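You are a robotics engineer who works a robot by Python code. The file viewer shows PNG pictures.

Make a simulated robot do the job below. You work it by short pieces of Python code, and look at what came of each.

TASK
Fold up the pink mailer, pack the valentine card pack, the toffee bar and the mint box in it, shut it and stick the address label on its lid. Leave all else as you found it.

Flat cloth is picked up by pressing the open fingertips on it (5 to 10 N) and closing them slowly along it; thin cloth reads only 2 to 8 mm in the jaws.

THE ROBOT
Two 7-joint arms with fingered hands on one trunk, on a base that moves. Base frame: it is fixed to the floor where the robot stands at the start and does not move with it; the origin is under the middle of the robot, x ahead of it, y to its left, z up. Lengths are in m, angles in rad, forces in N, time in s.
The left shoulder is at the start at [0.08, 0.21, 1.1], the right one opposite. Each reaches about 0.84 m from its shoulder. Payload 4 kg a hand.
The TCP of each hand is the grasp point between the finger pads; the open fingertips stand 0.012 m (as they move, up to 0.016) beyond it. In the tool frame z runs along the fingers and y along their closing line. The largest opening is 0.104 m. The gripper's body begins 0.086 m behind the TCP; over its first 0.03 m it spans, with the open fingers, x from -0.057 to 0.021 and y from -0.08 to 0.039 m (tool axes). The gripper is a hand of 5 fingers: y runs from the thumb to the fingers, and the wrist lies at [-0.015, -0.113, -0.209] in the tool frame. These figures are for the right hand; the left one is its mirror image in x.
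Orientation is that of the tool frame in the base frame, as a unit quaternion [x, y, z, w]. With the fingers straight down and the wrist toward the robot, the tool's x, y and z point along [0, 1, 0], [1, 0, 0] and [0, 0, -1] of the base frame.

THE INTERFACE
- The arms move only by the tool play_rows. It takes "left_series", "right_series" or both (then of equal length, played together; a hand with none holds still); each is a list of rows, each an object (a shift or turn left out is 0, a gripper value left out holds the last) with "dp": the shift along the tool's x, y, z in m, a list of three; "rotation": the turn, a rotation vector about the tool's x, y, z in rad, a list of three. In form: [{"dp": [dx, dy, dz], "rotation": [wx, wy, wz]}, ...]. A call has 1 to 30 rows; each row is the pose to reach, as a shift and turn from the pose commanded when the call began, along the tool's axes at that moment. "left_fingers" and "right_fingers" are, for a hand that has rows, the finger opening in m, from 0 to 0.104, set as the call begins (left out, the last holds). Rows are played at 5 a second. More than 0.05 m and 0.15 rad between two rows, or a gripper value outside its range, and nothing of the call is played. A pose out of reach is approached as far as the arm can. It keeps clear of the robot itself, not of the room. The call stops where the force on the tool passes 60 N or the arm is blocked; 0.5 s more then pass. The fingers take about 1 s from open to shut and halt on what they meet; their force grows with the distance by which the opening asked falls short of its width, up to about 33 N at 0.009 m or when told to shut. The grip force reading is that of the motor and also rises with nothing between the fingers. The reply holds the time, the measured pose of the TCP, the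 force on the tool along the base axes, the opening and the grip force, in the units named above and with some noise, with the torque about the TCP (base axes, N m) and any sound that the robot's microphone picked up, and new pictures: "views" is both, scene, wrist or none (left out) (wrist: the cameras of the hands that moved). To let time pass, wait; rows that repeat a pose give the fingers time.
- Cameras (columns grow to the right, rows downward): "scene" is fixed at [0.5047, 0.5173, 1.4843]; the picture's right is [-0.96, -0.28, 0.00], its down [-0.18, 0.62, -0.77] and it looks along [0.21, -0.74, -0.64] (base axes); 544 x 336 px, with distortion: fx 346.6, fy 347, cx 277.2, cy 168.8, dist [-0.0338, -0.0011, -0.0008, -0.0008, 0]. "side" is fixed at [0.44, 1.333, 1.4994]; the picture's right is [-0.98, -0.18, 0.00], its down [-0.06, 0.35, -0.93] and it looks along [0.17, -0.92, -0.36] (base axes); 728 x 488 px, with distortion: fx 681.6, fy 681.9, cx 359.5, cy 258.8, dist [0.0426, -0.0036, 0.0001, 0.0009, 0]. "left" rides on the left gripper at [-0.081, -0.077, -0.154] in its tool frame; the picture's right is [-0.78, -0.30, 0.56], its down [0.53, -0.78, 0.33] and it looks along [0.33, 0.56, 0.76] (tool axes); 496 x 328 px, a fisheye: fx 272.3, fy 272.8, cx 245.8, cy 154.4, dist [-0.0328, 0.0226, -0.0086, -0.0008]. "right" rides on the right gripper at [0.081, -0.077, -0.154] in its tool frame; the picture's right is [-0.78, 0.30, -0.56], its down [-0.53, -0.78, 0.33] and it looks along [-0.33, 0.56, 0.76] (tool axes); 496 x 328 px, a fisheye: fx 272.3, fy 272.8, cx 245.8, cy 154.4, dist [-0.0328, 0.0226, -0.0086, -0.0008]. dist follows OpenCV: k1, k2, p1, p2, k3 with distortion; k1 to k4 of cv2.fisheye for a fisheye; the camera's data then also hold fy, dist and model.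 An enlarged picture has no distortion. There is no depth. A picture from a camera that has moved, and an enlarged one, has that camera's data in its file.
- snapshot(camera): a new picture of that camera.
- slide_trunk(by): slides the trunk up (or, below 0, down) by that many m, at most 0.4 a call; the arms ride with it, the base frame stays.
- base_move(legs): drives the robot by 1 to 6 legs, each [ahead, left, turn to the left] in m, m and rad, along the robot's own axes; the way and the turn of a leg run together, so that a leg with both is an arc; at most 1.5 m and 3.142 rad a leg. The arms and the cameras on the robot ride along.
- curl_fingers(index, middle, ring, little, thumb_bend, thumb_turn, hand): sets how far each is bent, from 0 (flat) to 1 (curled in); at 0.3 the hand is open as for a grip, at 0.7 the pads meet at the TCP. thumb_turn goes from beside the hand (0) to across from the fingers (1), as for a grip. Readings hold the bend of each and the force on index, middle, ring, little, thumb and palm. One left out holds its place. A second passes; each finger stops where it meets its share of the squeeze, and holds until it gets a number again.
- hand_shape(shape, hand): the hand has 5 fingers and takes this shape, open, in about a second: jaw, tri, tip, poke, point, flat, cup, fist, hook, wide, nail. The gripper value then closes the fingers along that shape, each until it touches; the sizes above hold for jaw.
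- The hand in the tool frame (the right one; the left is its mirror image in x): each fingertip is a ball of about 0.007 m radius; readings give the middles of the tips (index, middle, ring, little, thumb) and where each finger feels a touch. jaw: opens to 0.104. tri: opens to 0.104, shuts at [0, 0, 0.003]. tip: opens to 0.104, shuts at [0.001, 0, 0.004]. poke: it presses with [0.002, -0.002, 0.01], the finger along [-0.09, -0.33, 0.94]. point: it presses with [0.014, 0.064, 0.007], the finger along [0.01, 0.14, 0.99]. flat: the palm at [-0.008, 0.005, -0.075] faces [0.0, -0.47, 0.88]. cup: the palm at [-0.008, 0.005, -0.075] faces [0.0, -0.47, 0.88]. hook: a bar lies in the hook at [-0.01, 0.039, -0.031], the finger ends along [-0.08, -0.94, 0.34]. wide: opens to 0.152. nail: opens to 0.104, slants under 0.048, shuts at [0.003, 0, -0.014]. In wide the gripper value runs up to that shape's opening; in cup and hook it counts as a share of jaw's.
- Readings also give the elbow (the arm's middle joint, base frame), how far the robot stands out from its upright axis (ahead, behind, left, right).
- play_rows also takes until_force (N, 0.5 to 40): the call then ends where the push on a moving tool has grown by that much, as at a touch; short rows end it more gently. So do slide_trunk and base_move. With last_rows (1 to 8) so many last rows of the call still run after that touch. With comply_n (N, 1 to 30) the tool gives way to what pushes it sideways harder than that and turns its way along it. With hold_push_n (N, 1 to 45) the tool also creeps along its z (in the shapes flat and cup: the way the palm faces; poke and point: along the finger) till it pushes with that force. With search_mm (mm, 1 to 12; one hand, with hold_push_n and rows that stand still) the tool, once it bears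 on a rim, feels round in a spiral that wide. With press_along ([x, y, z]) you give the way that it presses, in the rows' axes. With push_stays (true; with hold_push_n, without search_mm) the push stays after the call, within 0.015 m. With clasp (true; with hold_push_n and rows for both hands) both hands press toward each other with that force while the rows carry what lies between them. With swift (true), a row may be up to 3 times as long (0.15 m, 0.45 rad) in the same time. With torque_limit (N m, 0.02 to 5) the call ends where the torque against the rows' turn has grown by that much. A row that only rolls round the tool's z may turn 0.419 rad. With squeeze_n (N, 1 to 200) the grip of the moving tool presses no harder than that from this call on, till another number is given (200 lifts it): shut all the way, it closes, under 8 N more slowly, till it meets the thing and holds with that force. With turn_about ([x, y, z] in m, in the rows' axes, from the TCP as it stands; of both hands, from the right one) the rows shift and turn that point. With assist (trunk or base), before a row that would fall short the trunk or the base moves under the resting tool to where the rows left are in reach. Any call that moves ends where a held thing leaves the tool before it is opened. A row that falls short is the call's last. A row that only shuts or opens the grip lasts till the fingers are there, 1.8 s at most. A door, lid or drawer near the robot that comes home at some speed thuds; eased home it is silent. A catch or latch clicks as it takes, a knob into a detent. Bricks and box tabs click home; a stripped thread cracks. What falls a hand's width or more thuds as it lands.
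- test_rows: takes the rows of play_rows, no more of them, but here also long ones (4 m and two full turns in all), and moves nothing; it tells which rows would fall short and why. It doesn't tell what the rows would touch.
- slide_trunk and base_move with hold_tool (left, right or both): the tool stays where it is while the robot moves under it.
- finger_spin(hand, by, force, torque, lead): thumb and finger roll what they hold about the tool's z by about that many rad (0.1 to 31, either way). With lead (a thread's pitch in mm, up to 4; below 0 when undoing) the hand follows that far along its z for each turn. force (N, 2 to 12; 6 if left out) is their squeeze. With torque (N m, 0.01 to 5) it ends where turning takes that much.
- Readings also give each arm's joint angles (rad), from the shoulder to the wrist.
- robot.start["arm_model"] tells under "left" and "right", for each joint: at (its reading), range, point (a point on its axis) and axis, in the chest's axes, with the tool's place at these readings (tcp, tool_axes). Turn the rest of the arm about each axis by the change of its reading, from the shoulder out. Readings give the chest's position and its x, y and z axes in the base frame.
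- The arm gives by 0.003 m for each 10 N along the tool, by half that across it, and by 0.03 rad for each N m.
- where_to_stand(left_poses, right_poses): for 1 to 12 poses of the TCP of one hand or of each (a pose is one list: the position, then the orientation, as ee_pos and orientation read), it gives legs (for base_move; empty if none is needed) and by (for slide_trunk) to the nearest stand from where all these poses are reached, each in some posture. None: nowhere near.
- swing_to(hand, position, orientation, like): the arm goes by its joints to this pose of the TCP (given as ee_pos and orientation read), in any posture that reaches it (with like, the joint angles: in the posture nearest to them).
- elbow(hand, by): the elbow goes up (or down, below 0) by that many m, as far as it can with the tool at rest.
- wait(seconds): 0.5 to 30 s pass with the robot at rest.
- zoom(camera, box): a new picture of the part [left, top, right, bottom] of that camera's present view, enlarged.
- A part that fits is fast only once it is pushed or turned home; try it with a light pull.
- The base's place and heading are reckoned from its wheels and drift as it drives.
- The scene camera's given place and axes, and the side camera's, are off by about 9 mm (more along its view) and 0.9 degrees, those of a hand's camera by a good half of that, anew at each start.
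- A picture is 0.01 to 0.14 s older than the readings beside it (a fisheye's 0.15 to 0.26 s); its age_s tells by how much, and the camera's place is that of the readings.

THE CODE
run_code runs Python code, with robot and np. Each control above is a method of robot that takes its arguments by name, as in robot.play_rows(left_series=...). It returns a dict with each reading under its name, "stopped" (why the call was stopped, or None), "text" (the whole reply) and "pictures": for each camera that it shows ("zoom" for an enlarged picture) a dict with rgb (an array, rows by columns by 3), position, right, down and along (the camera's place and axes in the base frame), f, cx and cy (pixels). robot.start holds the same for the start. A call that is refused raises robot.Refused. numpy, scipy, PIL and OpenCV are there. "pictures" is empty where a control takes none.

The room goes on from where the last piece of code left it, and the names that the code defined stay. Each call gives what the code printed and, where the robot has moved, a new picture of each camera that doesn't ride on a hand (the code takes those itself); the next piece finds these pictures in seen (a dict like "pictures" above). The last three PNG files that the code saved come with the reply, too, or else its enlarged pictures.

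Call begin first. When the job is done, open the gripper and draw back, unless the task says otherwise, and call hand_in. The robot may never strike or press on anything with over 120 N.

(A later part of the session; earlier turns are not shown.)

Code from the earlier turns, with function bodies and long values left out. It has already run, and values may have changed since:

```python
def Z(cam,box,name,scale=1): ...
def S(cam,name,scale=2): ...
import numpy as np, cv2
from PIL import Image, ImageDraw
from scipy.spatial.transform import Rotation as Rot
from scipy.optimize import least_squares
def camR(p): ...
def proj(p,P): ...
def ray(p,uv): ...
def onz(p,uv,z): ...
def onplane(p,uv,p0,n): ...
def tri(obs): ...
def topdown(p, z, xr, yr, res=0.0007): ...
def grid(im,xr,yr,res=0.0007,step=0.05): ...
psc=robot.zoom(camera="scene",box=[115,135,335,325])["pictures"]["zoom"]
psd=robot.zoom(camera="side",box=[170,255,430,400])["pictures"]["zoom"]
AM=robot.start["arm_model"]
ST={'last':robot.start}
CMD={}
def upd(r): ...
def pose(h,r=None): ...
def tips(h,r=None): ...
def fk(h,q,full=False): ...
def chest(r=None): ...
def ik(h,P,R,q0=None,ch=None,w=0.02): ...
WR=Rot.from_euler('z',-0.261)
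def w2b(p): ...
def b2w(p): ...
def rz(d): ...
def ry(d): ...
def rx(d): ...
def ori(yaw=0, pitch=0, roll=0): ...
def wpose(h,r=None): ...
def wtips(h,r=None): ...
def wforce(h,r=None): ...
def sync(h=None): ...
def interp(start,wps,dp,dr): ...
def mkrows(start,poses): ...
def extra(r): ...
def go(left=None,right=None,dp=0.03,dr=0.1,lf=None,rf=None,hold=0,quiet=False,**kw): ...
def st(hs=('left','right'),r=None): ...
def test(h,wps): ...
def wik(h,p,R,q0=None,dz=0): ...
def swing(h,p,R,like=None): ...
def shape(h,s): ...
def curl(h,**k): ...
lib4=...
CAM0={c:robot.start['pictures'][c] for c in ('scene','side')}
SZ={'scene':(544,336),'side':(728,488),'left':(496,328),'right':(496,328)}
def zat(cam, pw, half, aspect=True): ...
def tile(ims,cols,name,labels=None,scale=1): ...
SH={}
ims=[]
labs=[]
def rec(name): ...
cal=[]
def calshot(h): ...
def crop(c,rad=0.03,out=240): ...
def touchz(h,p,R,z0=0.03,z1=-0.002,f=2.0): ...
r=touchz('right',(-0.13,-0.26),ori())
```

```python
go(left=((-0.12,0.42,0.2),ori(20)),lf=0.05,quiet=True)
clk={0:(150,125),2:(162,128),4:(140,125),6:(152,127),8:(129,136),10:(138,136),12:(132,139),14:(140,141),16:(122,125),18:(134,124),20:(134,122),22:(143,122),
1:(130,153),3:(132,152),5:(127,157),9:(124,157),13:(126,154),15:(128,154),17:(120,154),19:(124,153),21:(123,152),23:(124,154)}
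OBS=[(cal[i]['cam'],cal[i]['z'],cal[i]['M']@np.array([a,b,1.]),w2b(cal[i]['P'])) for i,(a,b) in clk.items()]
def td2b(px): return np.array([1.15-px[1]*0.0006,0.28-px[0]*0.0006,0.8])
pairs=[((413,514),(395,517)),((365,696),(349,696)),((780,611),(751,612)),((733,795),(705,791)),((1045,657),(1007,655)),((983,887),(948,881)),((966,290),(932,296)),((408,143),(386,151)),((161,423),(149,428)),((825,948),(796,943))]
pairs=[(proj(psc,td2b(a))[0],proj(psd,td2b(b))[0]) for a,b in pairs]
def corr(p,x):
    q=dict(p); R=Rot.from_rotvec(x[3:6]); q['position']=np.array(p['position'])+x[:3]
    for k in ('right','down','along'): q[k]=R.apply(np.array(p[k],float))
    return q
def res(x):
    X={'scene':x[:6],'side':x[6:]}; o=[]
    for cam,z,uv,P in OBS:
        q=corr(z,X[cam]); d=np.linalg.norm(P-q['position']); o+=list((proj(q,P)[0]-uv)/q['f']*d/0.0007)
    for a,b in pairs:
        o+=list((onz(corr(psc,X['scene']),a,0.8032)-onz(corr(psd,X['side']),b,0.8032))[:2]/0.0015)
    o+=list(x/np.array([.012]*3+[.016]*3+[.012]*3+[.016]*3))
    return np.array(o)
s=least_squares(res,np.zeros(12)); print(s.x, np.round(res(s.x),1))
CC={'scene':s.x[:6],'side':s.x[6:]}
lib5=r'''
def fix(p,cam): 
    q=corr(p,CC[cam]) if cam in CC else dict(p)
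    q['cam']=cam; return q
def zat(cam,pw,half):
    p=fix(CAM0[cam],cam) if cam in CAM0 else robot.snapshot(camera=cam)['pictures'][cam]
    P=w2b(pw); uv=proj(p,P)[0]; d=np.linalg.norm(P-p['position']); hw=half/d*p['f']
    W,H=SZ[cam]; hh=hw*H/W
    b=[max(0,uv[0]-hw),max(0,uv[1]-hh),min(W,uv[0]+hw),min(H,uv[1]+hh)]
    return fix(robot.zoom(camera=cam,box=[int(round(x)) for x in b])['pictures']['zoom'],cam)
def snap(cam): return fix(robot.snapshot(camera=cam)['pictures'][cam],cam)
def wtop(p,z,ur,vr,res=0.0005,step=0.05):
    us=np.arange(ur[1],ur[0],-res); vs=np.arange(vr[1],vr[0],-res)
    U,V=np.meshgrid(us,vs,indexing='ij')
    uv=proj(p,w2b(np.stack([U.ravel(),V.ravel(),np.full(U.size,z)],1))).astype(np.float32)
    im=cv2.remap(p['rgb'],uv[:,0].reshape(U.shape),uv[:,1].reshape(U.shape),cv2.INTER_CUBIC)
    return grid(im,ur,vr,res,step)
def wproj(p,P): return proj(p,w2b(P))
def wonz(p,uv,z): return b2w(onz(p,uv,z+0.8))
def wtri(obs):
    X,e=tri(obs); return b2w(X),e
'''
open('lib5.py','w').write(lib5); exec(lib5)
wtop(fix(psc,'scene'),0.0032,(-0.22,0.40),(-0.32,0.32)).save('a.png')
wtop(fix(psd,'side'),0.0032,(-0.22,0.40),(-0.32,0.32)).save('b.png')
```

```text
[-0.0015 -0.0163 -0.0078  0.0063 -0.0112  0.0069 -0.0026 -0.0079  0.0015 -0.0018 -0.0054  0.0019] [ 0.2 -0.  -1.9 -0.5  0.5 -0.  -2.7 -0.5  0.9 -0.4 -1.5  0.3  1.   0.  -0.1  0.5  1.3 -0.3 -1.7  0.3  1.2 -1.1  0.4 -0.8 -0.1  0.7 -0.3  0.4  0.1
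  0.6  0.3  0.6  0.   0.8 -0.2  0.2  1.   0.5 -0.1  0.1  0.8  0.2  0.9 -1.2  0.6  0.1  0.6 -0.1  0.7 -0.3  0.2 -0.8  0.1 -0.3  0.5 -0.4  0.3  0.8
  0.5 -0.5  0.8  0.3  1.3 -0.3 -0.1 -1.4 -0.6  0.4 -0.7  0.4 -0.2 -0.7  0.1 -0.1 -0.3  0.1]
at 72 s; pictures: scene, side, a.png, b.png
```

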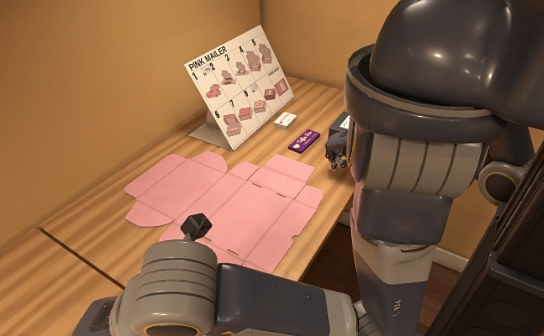

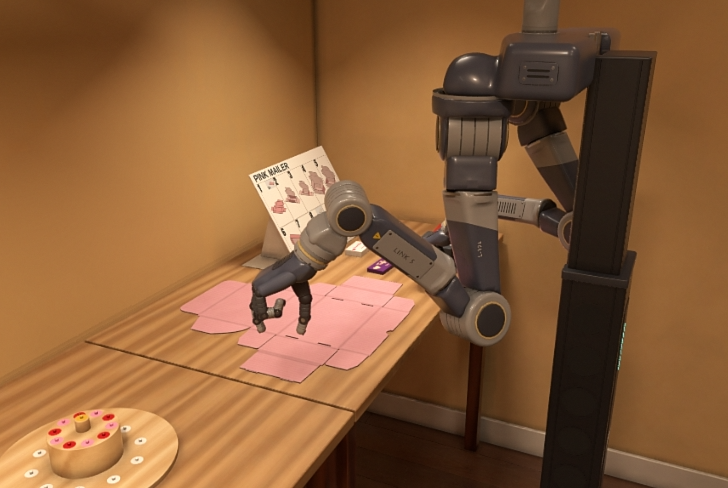

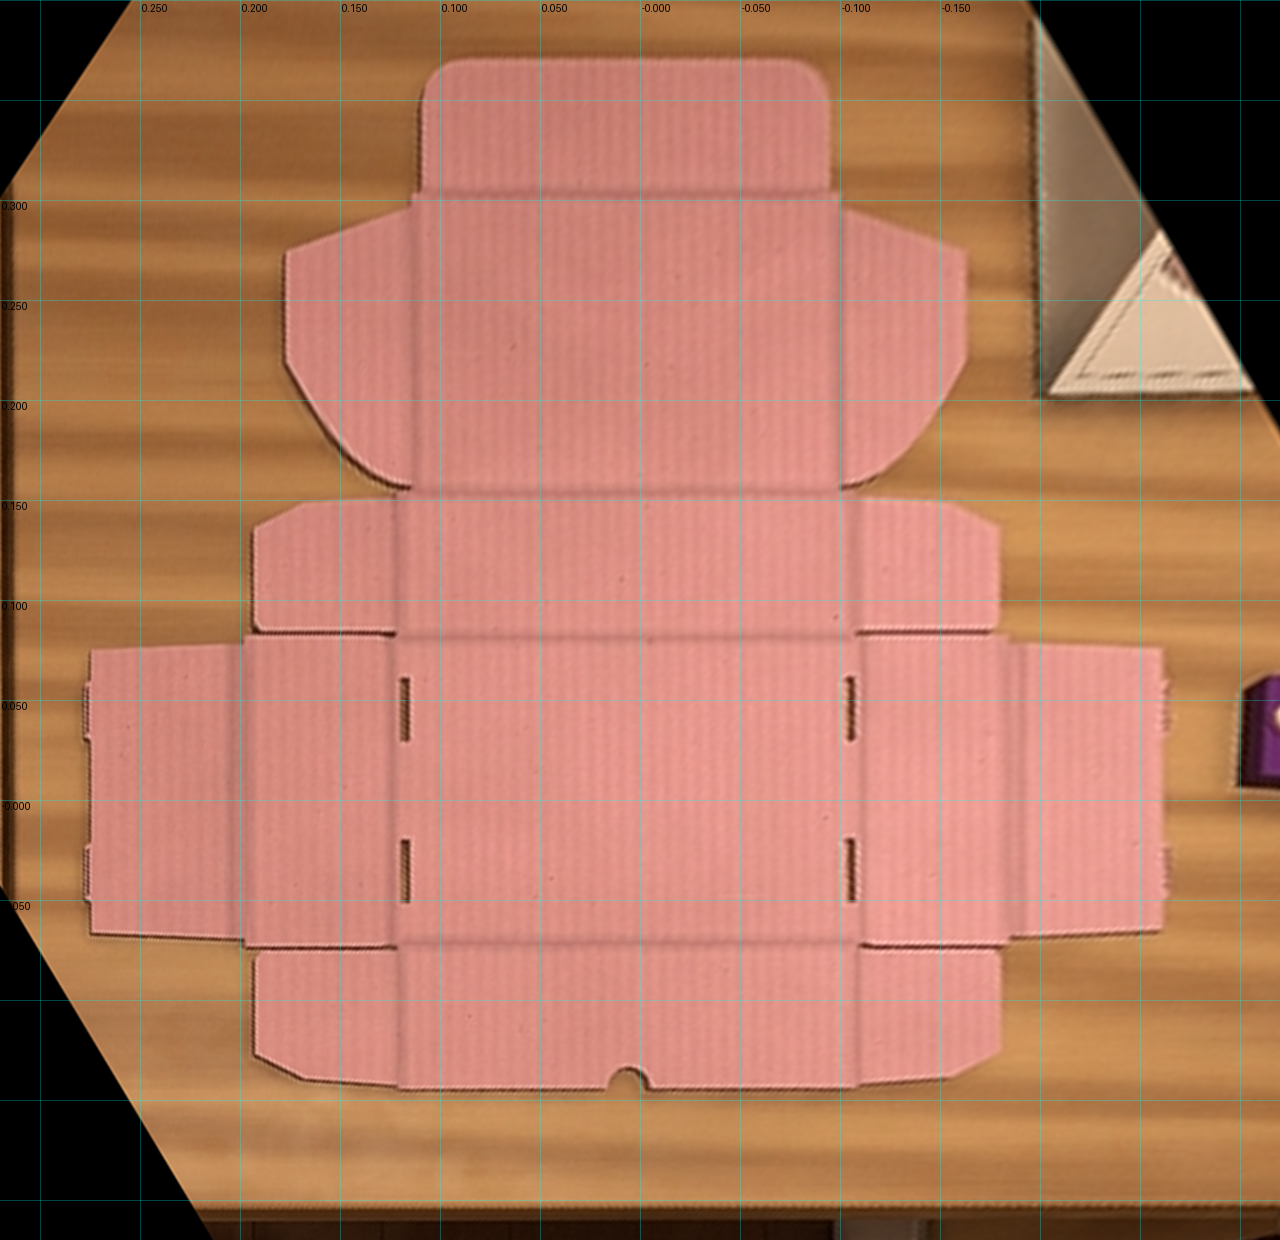

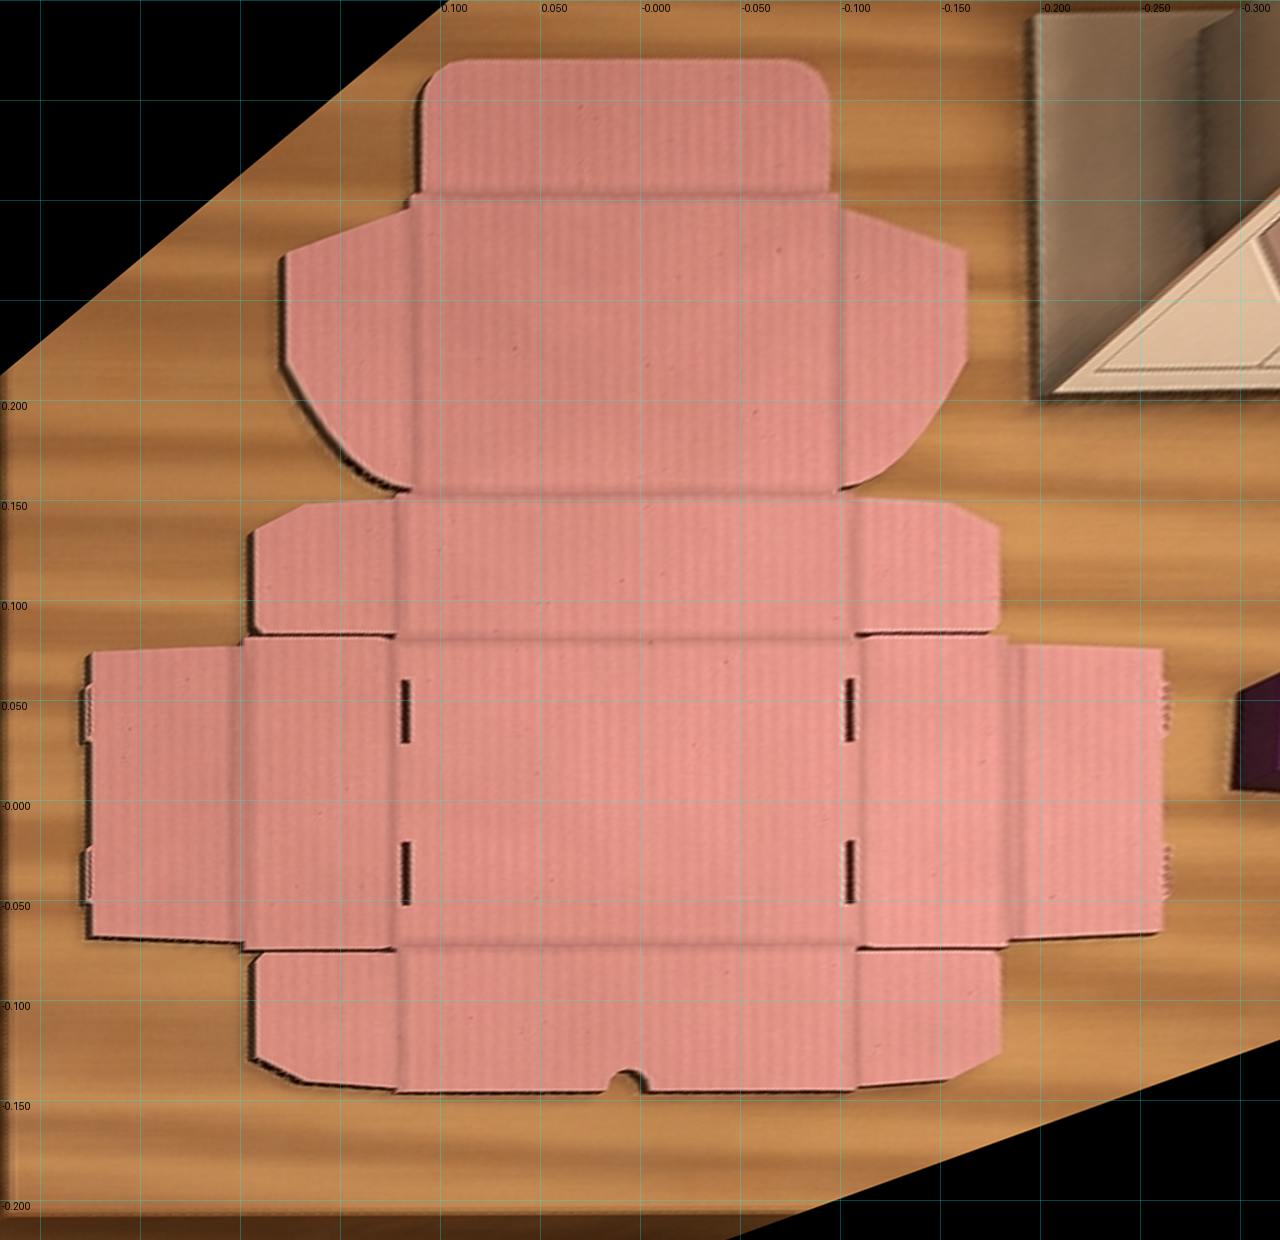

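```python
WO=w2b((0.0048,0.0068,0.001)); sync()
def wonz(p,uv,z): return b2w(onz(p,uv,z+WO[2]))
shape('left','nail')
go(left=((-0.13,0.26,0.02),ori(-25)),lf=0.045,hold=2,quiet=True); st('left')
print(ST['last']['left_fingertips'])
z=zat('side',wpose('left')[0]+[0,0,0.03],0.07); Image.fromarray(z['rgb']).resize((1092,727),Image.LANCZOS).save('a.png')
r=robot.zoom(camera='left',box=[150,90,330,210]); Image.fromarray(r['pictures']['zoom']['rgb']).resize((992,656),Image.LANCZOS).save('b.png')
```

```text
left t 75.3 p [-0.1302  0.2597  0.0192] err [-0.2 -0.3 -0.8] rerr [ 0.001 -0.002  0.002] F [ 0.6  0.2 -0.3] w 0.0449 ff [0.1, 0.0, 0.1, 0.0, 0.0, 0.0] q [-1.295, 0.527, 2.461, 1.866, 0.323, -1.504, -1.689]
[[-0.0013, 0.0299, -0.0142], [0.0083, -0.0046, -0.0475], [0.0258, -0.0064, -0.0548], [0.0362, -0.0075, -0.0619], [-0.0011, -0.0299, -0.0155]]
at 75 s; pictures: scene, side, a.png, b.png
```

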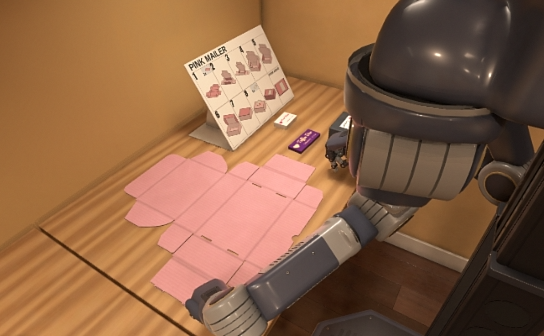

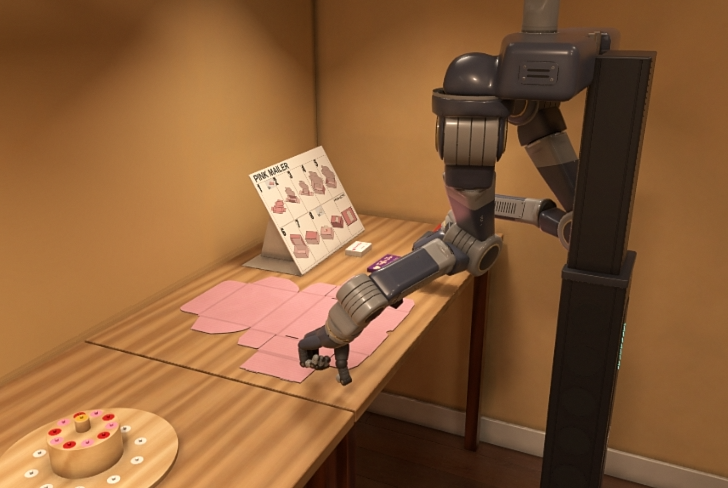

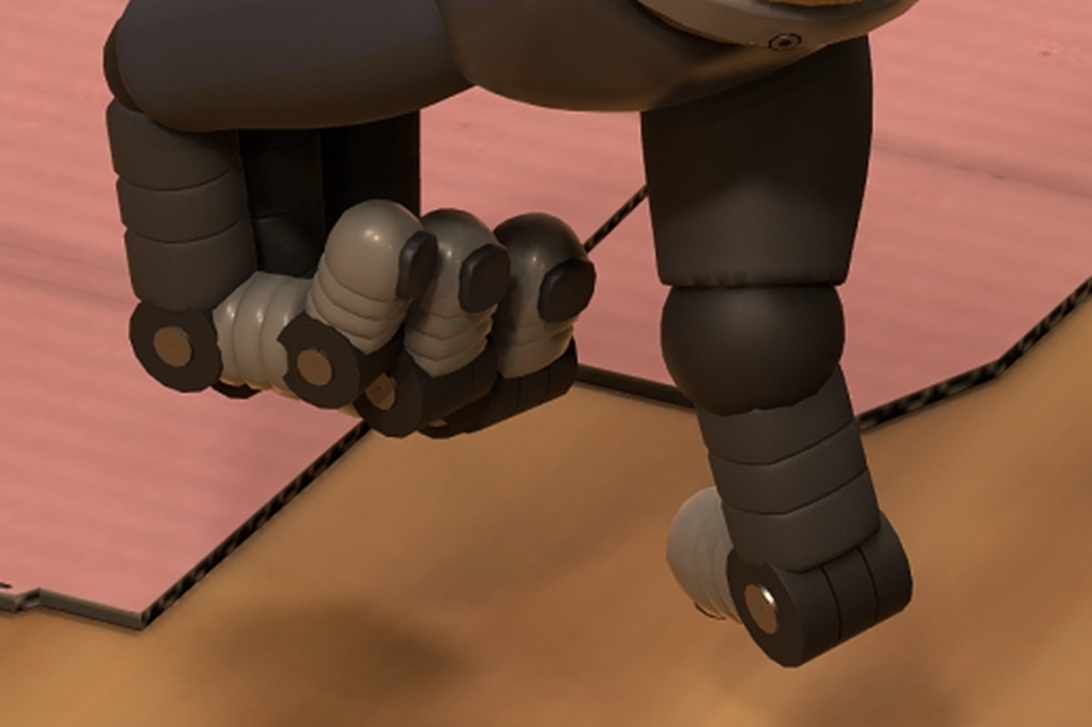

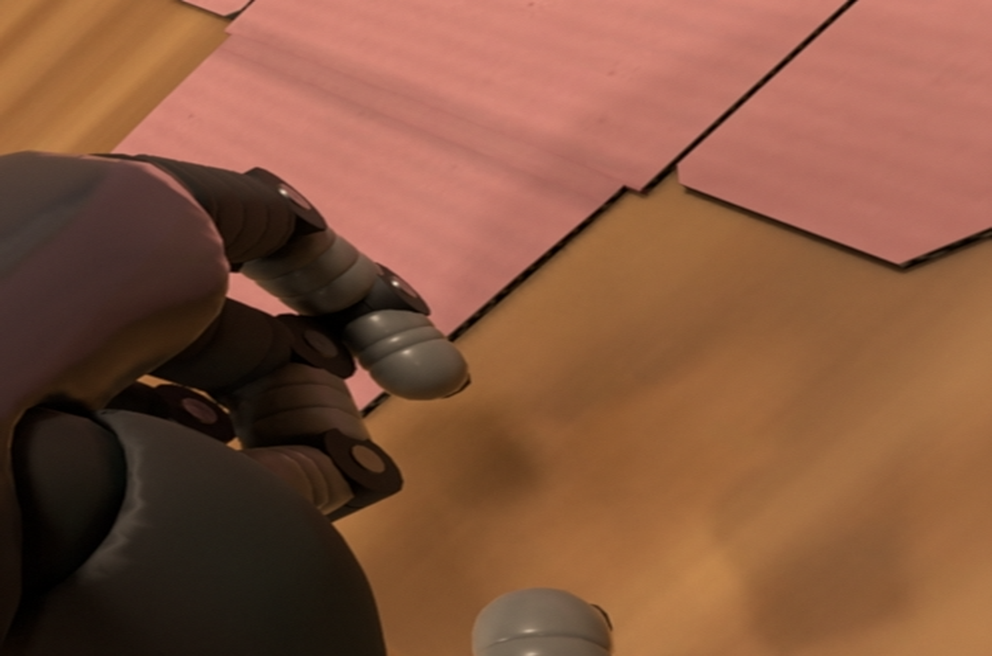

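```python
def ftool(h,k=0): return np.array(ST['last'][h+'_fingertips'][k])
def at(tip,R,off): # TCP pose that puts tool point off at tip
    return (np.array(tip,float)-R.apply(off),R)
Rr=ori(55)
go(right=[((-0.13,-0.26,0.05),ori(10)),((-0.03,-0.05,0.04),Rr)],quiet=True)
go(right=((-0.03,-0.05,0.016),Rr),quiet=True)
r=go(right=((-0.03,-0.05,0.016),Rr),hold=8,hold_push_n=6,push_stays=True); st('right'); print(wtips('right')[0])
r=curl('left',index=0.92); print(r['left_fingertips'],r['left_bend'])
Rl=ori(0,-3)
go(left=at((-0.175,0.075,0.025),Rl,ftool('left',4)),quiet=True,hold=1); st(); print(wtips('left'))
z=zat('side',wtips('left')[4]+[0.02,0,0.02],0.08); Image.fromarray(z['rgb']).resize((1092,727),Image.LANCZOS).save('a.png')
```

```text
> right joints allow a turn about the tool's z of: [3.491, -2.793]
right t 80.7 p [-0.0305 -0.0523  0.0124] err [0. 0. 0.] rerr [0. 0. 0.] F [-1.   0.8  7. ] w 0.0 ff [6.9, 0.1, 0.0, 0.0, 0.0, 0.0] q [-0.003, 0.035, -0.229, 1.548, 0.482, -1.114, -0.841]
    right_touch [[0.0048, 0.003, 0.0115], None, None, None, None]
[-0.0327 -0.0511  0.0095]
[[-0.0062, -0.004, -0.0328], [0.0083, -0.0046, -0.0475], [0.0258, -0.0064, -0.0548], [0.0362, -0.0075, -0.0619], [-0.0011, -0.0299, -0.0155]] [0.85, 0.93, 0.95, 0.96, 0.4, 1.0]
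  ! off target left [0.0137 0.1247 0.0079] 0.29938598033128355
left t 83.7 p [-0.1323  0.2008  0.0159] err [0. 0. 0.] rerr [0. 0. 0.] F [-0.   0.5  0.5] w 0.0171 ff [0.2, 0.1, 0.0, 0.0, 0.0, 0.0] q [-1.206, 0.888, 2.553, 1.943, 0.169, -1.306, -1.855]
right t 83.7 p [-0.0307 -0.0527  0.0128] err [-0.2 -0.5  0.4] rerr [ 0.     0.    -0.001] F [-0.2  0.4  5.7] w 0.0 ff [6.7, 0.0, 0.0, 0.0, 0.1, 0.0] q [-0.003, 0.035, -0.229, 1.55, 0.482, -1.117, -0.84]
    right_touch [[0.0041, 0.0043, 0.0107], None, None, None, None]
[[-0.1477  0.2004  0.0588]
 [-0.1334  0.2099  0.0635]
 [-0.1298  0.2271  0.0708]
 [-0.1277  0.2374  0.0779]
 [-0.1609  0.2085  0.032 ]]
at 84 s; pictures: scene, side, a.png
```

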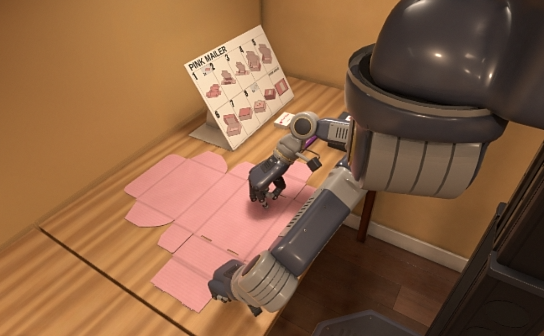

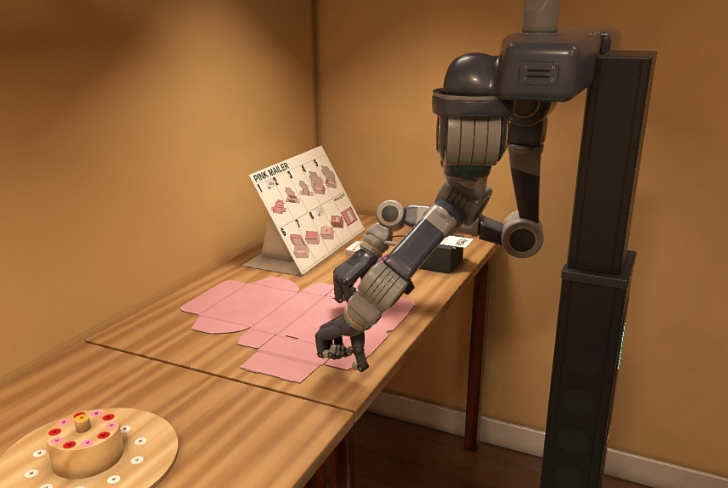

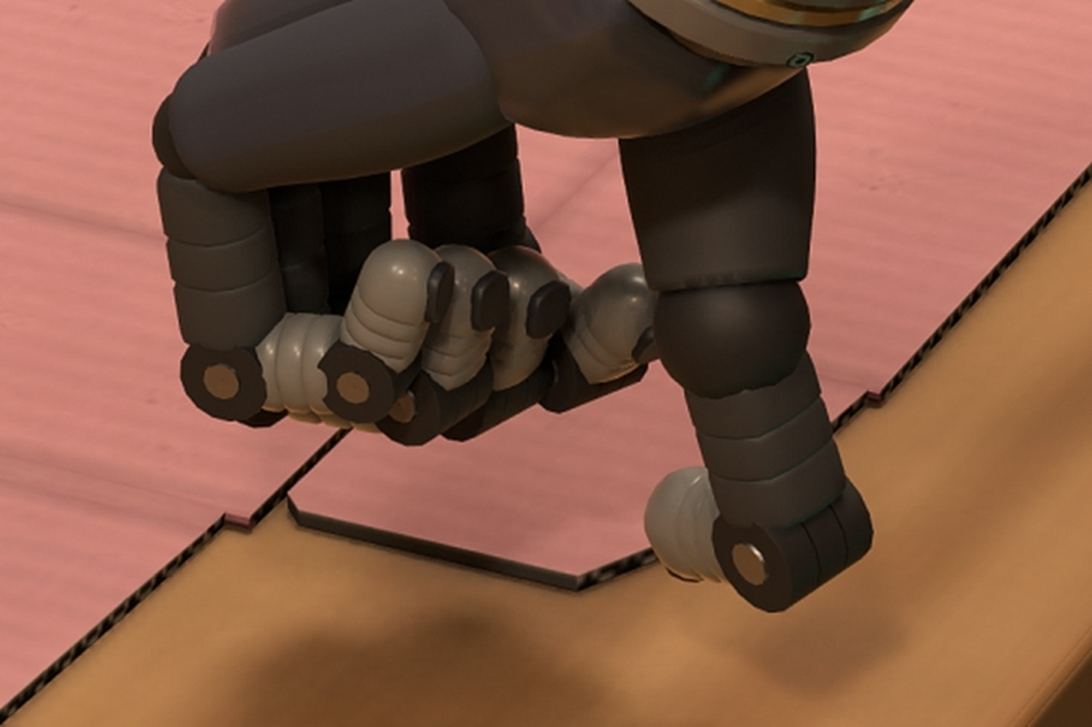

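```python
print(extra(ST['last'])); print(b2w(ST['last']['left_elbow']),b2w(ST['last']['right_elbow']))
def postures(h,p,R,n=24,dz=0):
    rg=np.array(AM[h]['range']); rs=np.random.RandomState(0); out=[]
    c,Rc=chest(); c=c+np.array([0,0,dz])
    for i in range(n):
        q0=rs.uniform(rg[:,0],rg[:,1])*0.7
        q,e1,e2=ik(h,w2b(p),WR*R,q0,(c,Rc),w=0.005)
        if e1<0.001 and e2<0.01:
            el=b2w(c+Rc@fk(h,q,True)[2][3]); m=np.min(np.minimum(q-rg[:,0],rg[:,1]-q))
            out.append((m,q,el))
    out.sort(key=lambda t:-t[0]); return out
for m,q,el in postures('left',(-0.14,0.075,0.02),ori(0,-3)): print(round(m,2),np.round(q,2),np.round(el,2))
```

```text
['left hand out of reach, approached as far as the arm can: row 3 (row 3: joint 3 at its end (1 is at the shoulder); short by 0.022 m and 0.052 rad)', "left joints allow a turn about the tool's z of: [1.396, 0.0]"]
[-0.2905 -0.0319  0.3216] [-0.3765 -0.2243  0.1969]
0.65 [-0.67 -0.39 -0.04  1.92 -0.44 -1.09  0.83] [-0.47  0.29  0.23]
0.65 [-0.68 -0.39 -0.03  1.92 -0.44 -1.09  0.83] [-0.47  0.29  0.23]
0.65 [-0.38 -0.41 -0.23  1.92 -0.46 -1.04  0.71] [-0.49  0.26  0.23]
0.65 [ 0.06 -0.48 -0.48  1.92 -0.49 -0.95  0.5 ] [-0.52  0.2   0.24]
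0.65 [ 0.08 -0.49 -0.49  1.92 -0.49 -0.95  0.49] [-0.52  0.2   0.24]
0.65 [ 0.11 -0.49 -0.51  1.92 -0.49 -0.94  0.47] [-0.52  0.2   0.24]
0.65 [ 0.09 -0.49 -0.5   1.92 -0.49 -0.94  0.48] [-0.52  0.2   0.24]
0.57 [ 0.38 -0.58 -0.63  1.92 -0.49 -0.86  0.28] [-0.54  0.15  0.26]
0.34 [ 0.81 -0.81 -0.71  1.92 -0.42 -0.7  -0.17] [-0.53  0.05  0.3 ]
0.21 [ 0.18 -0.51 -0.54  1.92  2.65  0.92 -2.72] [-0.53  0.18  0.25]
0.17 [ 1.07 -0.98 -0.69  1.92 -0.28 -0.61 -0.58] [-0.5  -0.02  0.34]
0.13 [-0.98 -0.4   0.16  1.92  2.73  1.14 -2.19] [-0.44  0.31  0.23]
0.03 [ 1.28 -1.12 -0.63  1.92 -0.1  -0.57 -0.99] [-0.46 -0.06  0.38]
0.0 [ 1.33 -1.15 -0.61  1.92 -0.05 -0.56 -1.09] [-0.45 -0.07  0.39]
0.0 [-1.87  1.12  2.51  1.92 -0.1  -0.57 -0.97] [-0.46 -0.06  0.38]
0.0 [-1.76 -0.55  0.59  1.92  2.86  1.27 -1.81] [-0.34  0.37  0.25]
0.0 [ 1.33 -1.15 -0.61  1.92 -0.05 -0.56 -1.09] [-0.45 -0.07  0.39]
0.0 [ 1.33 -1.15 -0.61  1.92 -0.05 -0.56 -1.09] [-0.45 -0.07  0.39]
at 84 s; pictures: none, as the robot has not moved
```

```python
_src=open('lib3.py').read()
_src=_src.replace("if ex and not quiet: print('  >',' | '.join(ex))","ex=[l for l in ex if 'joints allow' not in l]\n        if ex: print('  >',' | '.join(ex))")
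_src=_src.replace("WO=np.array([0.757,-0.068,0.80]); WR=Rot.from_euler('z',-0.261)\n","")
open('lib3.py','w').write(_src); exec(_src)
go(left=((-0.11,0.26,0.12),ori(-17)))
swing('left',(-0.11,0.22,0.12),ori(-10),like=[-0.3,-0.4,-0.25,1.92,-0.46,-1.04,0.7]); st('left'); print(b2w(ST['last']['left_elbow']))
```

```text
left t 88.6 p [-0.109   0.2204  0.1191] err [ 1.   0.4 -0.9] rerr [-0.001 -0.001  0.001] F [-0.2  0.4 -0.8] w 0.0172 ff [0.0, 0.0, 0.0, 0.0, 0.1, 0.0] q [-0.496, -0.489, 0.604, 2.225, 0.379, -1.164, -0.164]
[-0.504   0.2628  0.2421]
at 89 s; pictures: scene, side
```

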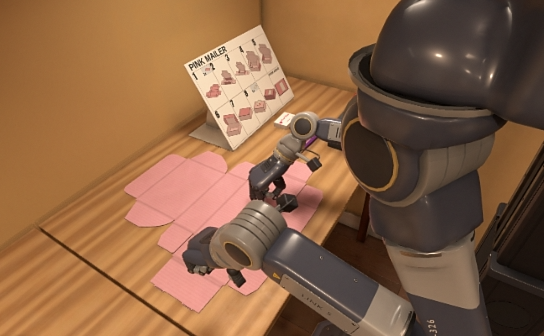

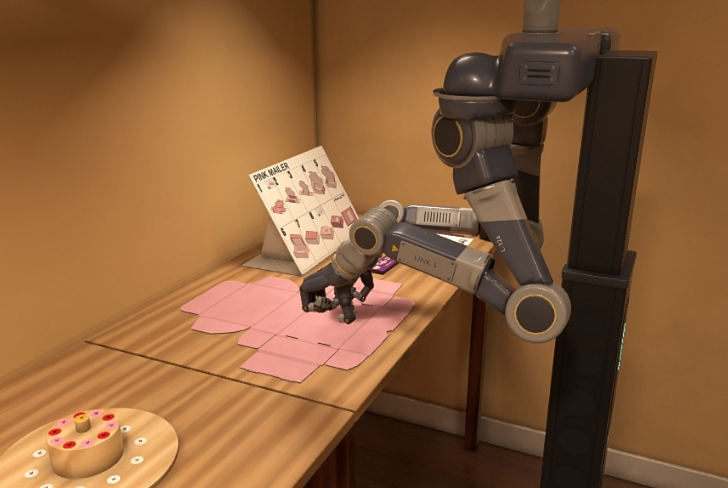

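```python
def big(z,name,s=1.5): Image.fromarray(z['rgb']).resize((int(z['rgb'].shape[1]*s),int(z['rgb'].shape[0]*s)),Image.LANCZOS).save(name)
def hz(h,box,name,s=2):
    z=robot.zoom(camera=h,box=box)['pictures']['zoom']; big(z,name,s); return z
Rl=ori(0,-3); th=ftool('left',4)
go(left=at((-0.165,0.08,0.025),Rl,th),hold=1)
r=go(left=at((-0.165,0.08,0.003),Rl,th),dp=0.002,until_force=2.0); upd(robot.wait(seconds=0.5)); st(); print(wtips('left')[4])
big(zat('side',wtips('left')[4]+[0.01,0,0.01],0.05),'a.png')
hz('left',[190,140,330,232],'b.png')
```

```text
> stopped in row 10 (left hand): the force on the tool changed by as much as was asked; the commanded pose now lies on the row's line, as far along as the tool got
left t 93.8 p [-0.1349  0.0812 -0.0083] err [-0.2 -0.1  0. ] rerr [0. 0. 0.] F [0.5 0.7 0.3] w 0.0171 ff [0.0, 0.1, 0.1, 0.0, 0.9, 0.0] q [-0.401, -0.408, -0.175, 1.822, -0.459, -0.941, 0.73]
    left_touch [None, None, None, None, [0.0025, -0.025, -0.0064]]
right t 93.8 p [-0.0309 -0.0524  0.0124] err [-0.4 -0.1  0. ] rerr [-0.    -0.002 -0.003] F [-1.7 -0.2  7. ] w 0.0 ff [7.6, 0.1, 0.0, 0.0, 0.0, 0.0] q [-0.003, 0.035, -0.227, 1.546, 0.482, -1.114, -0.843]
    right_touch [[0.0043, 0.0039, 0.011], None, None, None, None]
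[-0.164   0.08    0.0087]
at 94 s; pictures: scene, side, a.png, b.png
```

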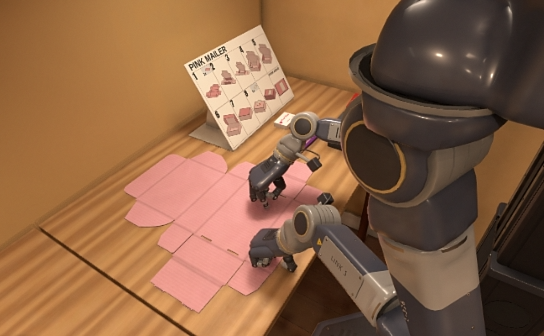

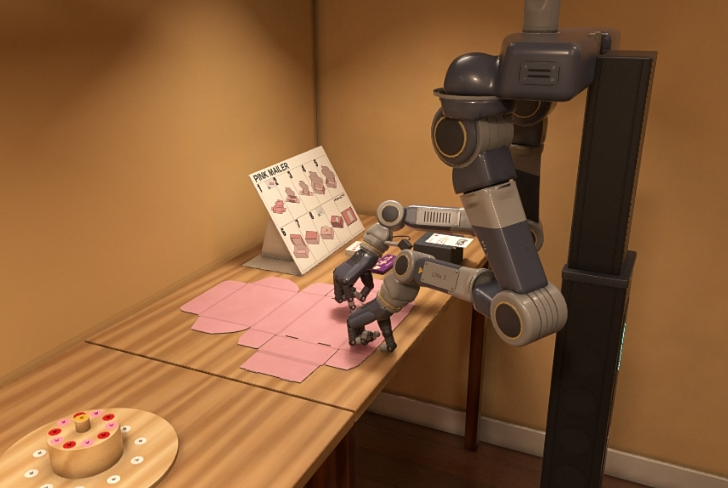

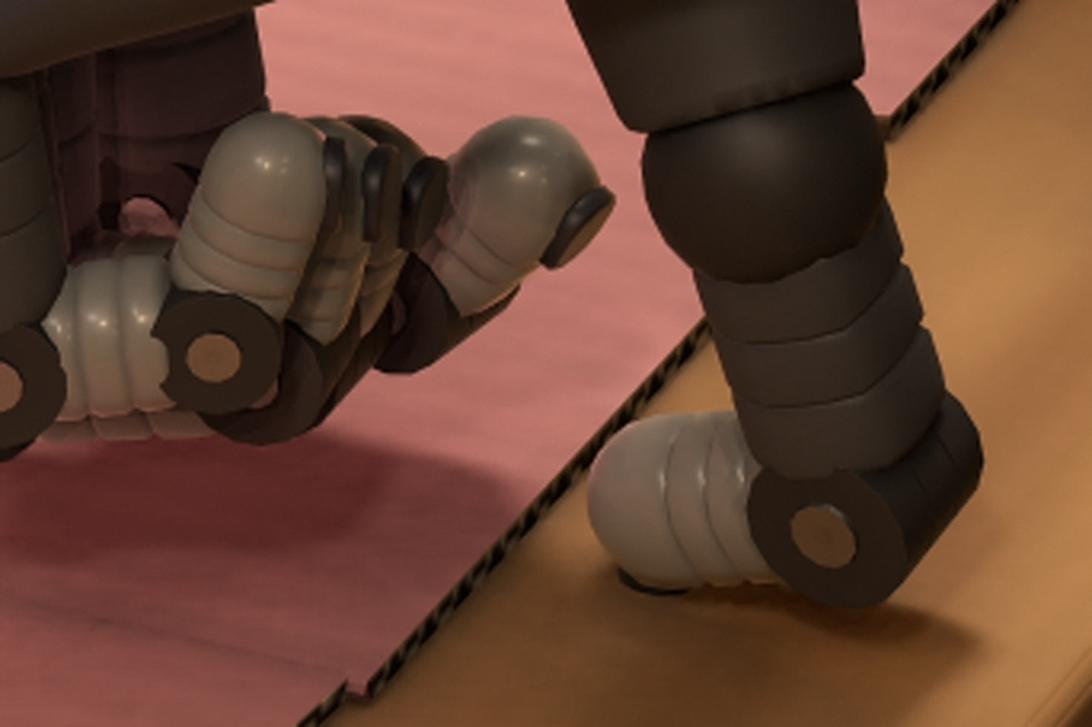

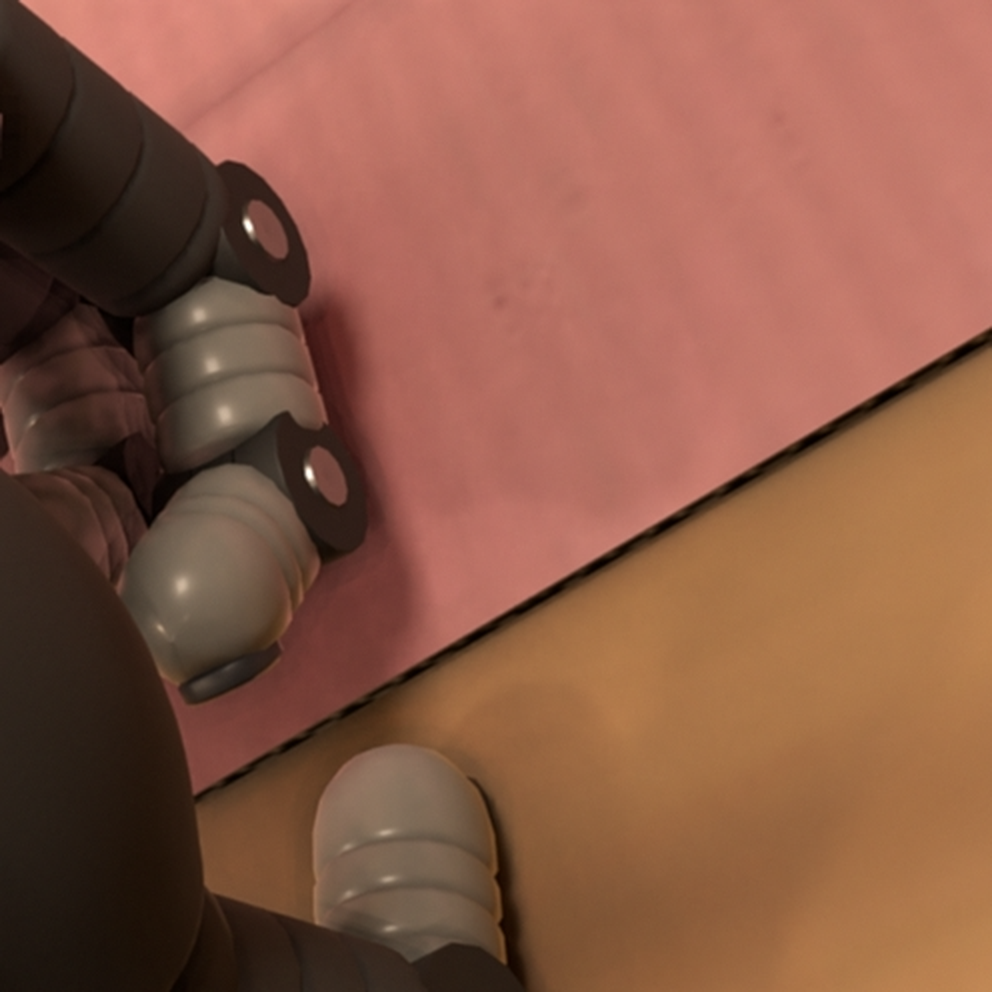

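```python
def rel(h,d,R=None):
    p,R0_=CMD[h]; return (p+np.array(d,float),R0_ if R is None else R)
for i in range(5):
    r=go(left=rel('left',(0.003,0,0)),dp=0.0015,hold=2)
    print(np.round(wtips('left')[4],4),np.round(wforce('left'),1),r['left_finger forces'],r.get('left_touch'),r['left_fingertips'][4])
big(zat('side',wtips('left')[4]+[0.01,0,0.01],0.05),'a.png')
hz('left',[190,160,330,252],'b.png',1.5)
```

```text
[-0.1615  0.0796  0.0094] [-0.8 -0.   1.2] [0.0, 0.0, 0.1, 0.1, 0.7, 0.0] [None, None, None, None, [0.0021, -0.0246, -0.007]] [-0.0011, -0.0299, -0.0155]
[-0.1593  0.0804  0.0074] [-0.3 -0.2  0.9] [0.0, 0.0, 0.0, 0.0, 0.8, 0.0] [None, None, None, None, [0.0023, -0.0251, -0.0067]] [-0.0011, -0.0299, -0.0155]
[-0.1547  0.0802  0.0096] [-0.3  0.1 -0.1] [0.0, 0.0, 0.0, 0.1, 0.0, 0.0] None [-0.0011, -0.0299, -0.0155]
[-0.1535  0.0798  0.0082] [-0.3  0.2  0.5] [0.0, 0.0, 0.0, 0.0, 0.6, 0.0] [None, None, None, None, [-0.0009, -0.0248, -0.0096]] [-0.0011, -0.0299, -0.0155]
[-0.1509  0.0795  0.0093] [-1.7  0.8  1.3] [0.1, 0.0, 0.0, 0.0, 3.2, 0.0] [None, None, None, None, [-0.0002, -0.0261, -0.0076]] [-0.0015, -0.031, -0.0149]
at 101 s; pictures: scene, side, a.png, b.png
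```

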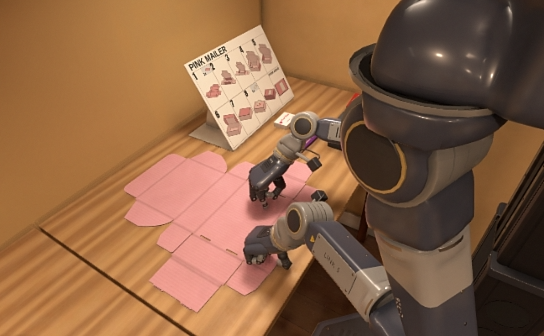

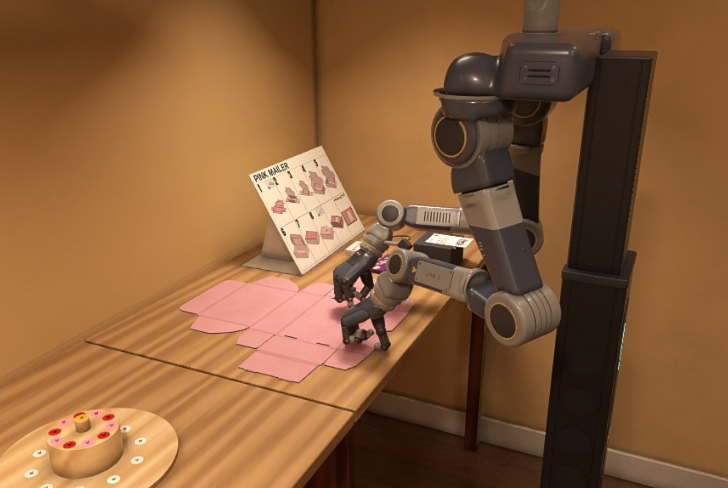

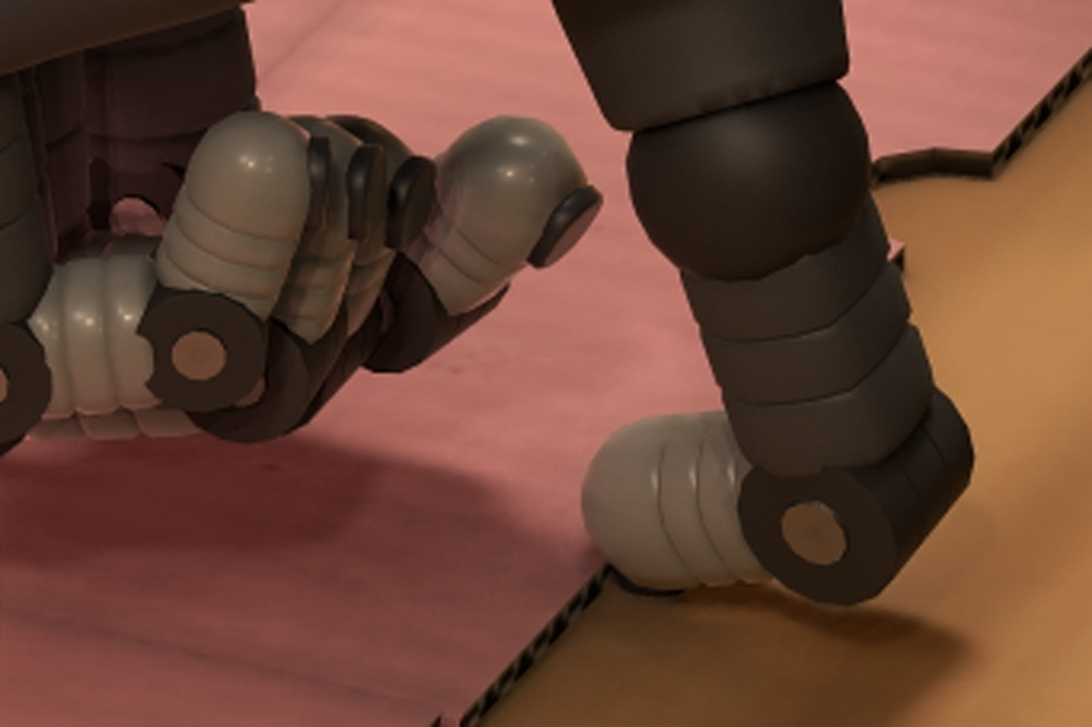

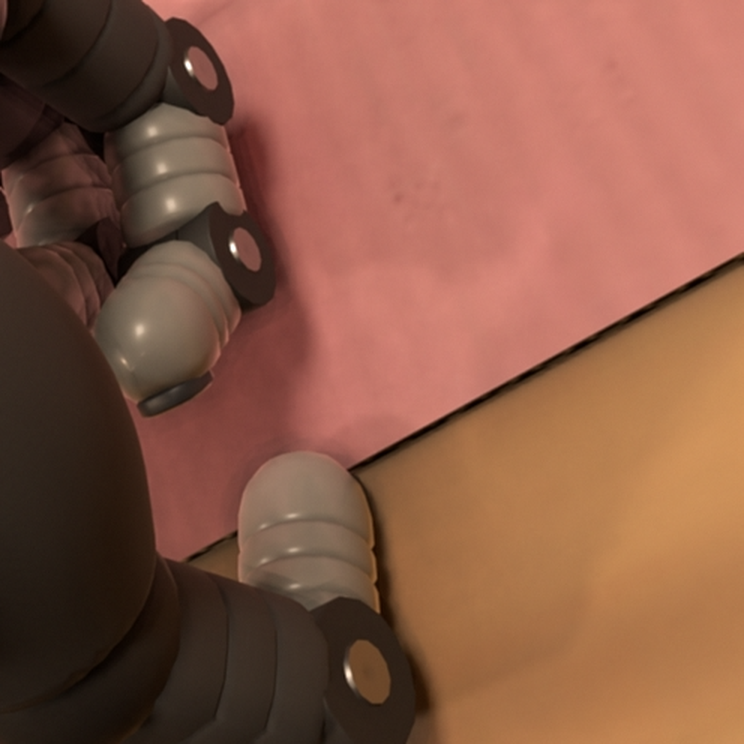

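```python
for d in [(0.001,0,0.002),(0.001,0,0.003),(0.001,0,0.004)]:
    r=go(left=rel('left',d),dp=0.001,hold=2)
    print(np.round(wtips('left')[4],4),np.round(wforce('left'),1),r['left_finger forces'],r.get('left_touch'),r['left_fingertips'][4])
big(zat('side',wtips('left')[4]+[0.01,0,0.01],0.06),'a.png')
```

```text
[-0.1494  0.0798  0.0087] [-2.5  1.1 -1.1] [0.0, 0.0, 0.0, 0.0, 2.0, 0.0] [None, None, None, None, [0.0028, -0.0264, -0.0073]] [-0.0015, -0.031, -0.0149]
[-0.1494  0.0785  0.013 ] [-0.5  0.8 -0.6] [0.0, 0.0, 0.0, 0.0, 0.0, 0.0] None [-0.0018, -0.0304, -0.0146]
[-0.148   0.0792  0.016 ] [-0.3  0.1  0.6] [0.0, 0.1, 0.0, 0.1, 0.0, 0.0] None [-0.0018, -0.0304, -0.0146]
at 107 s; pictures: scene, side, a.png
```

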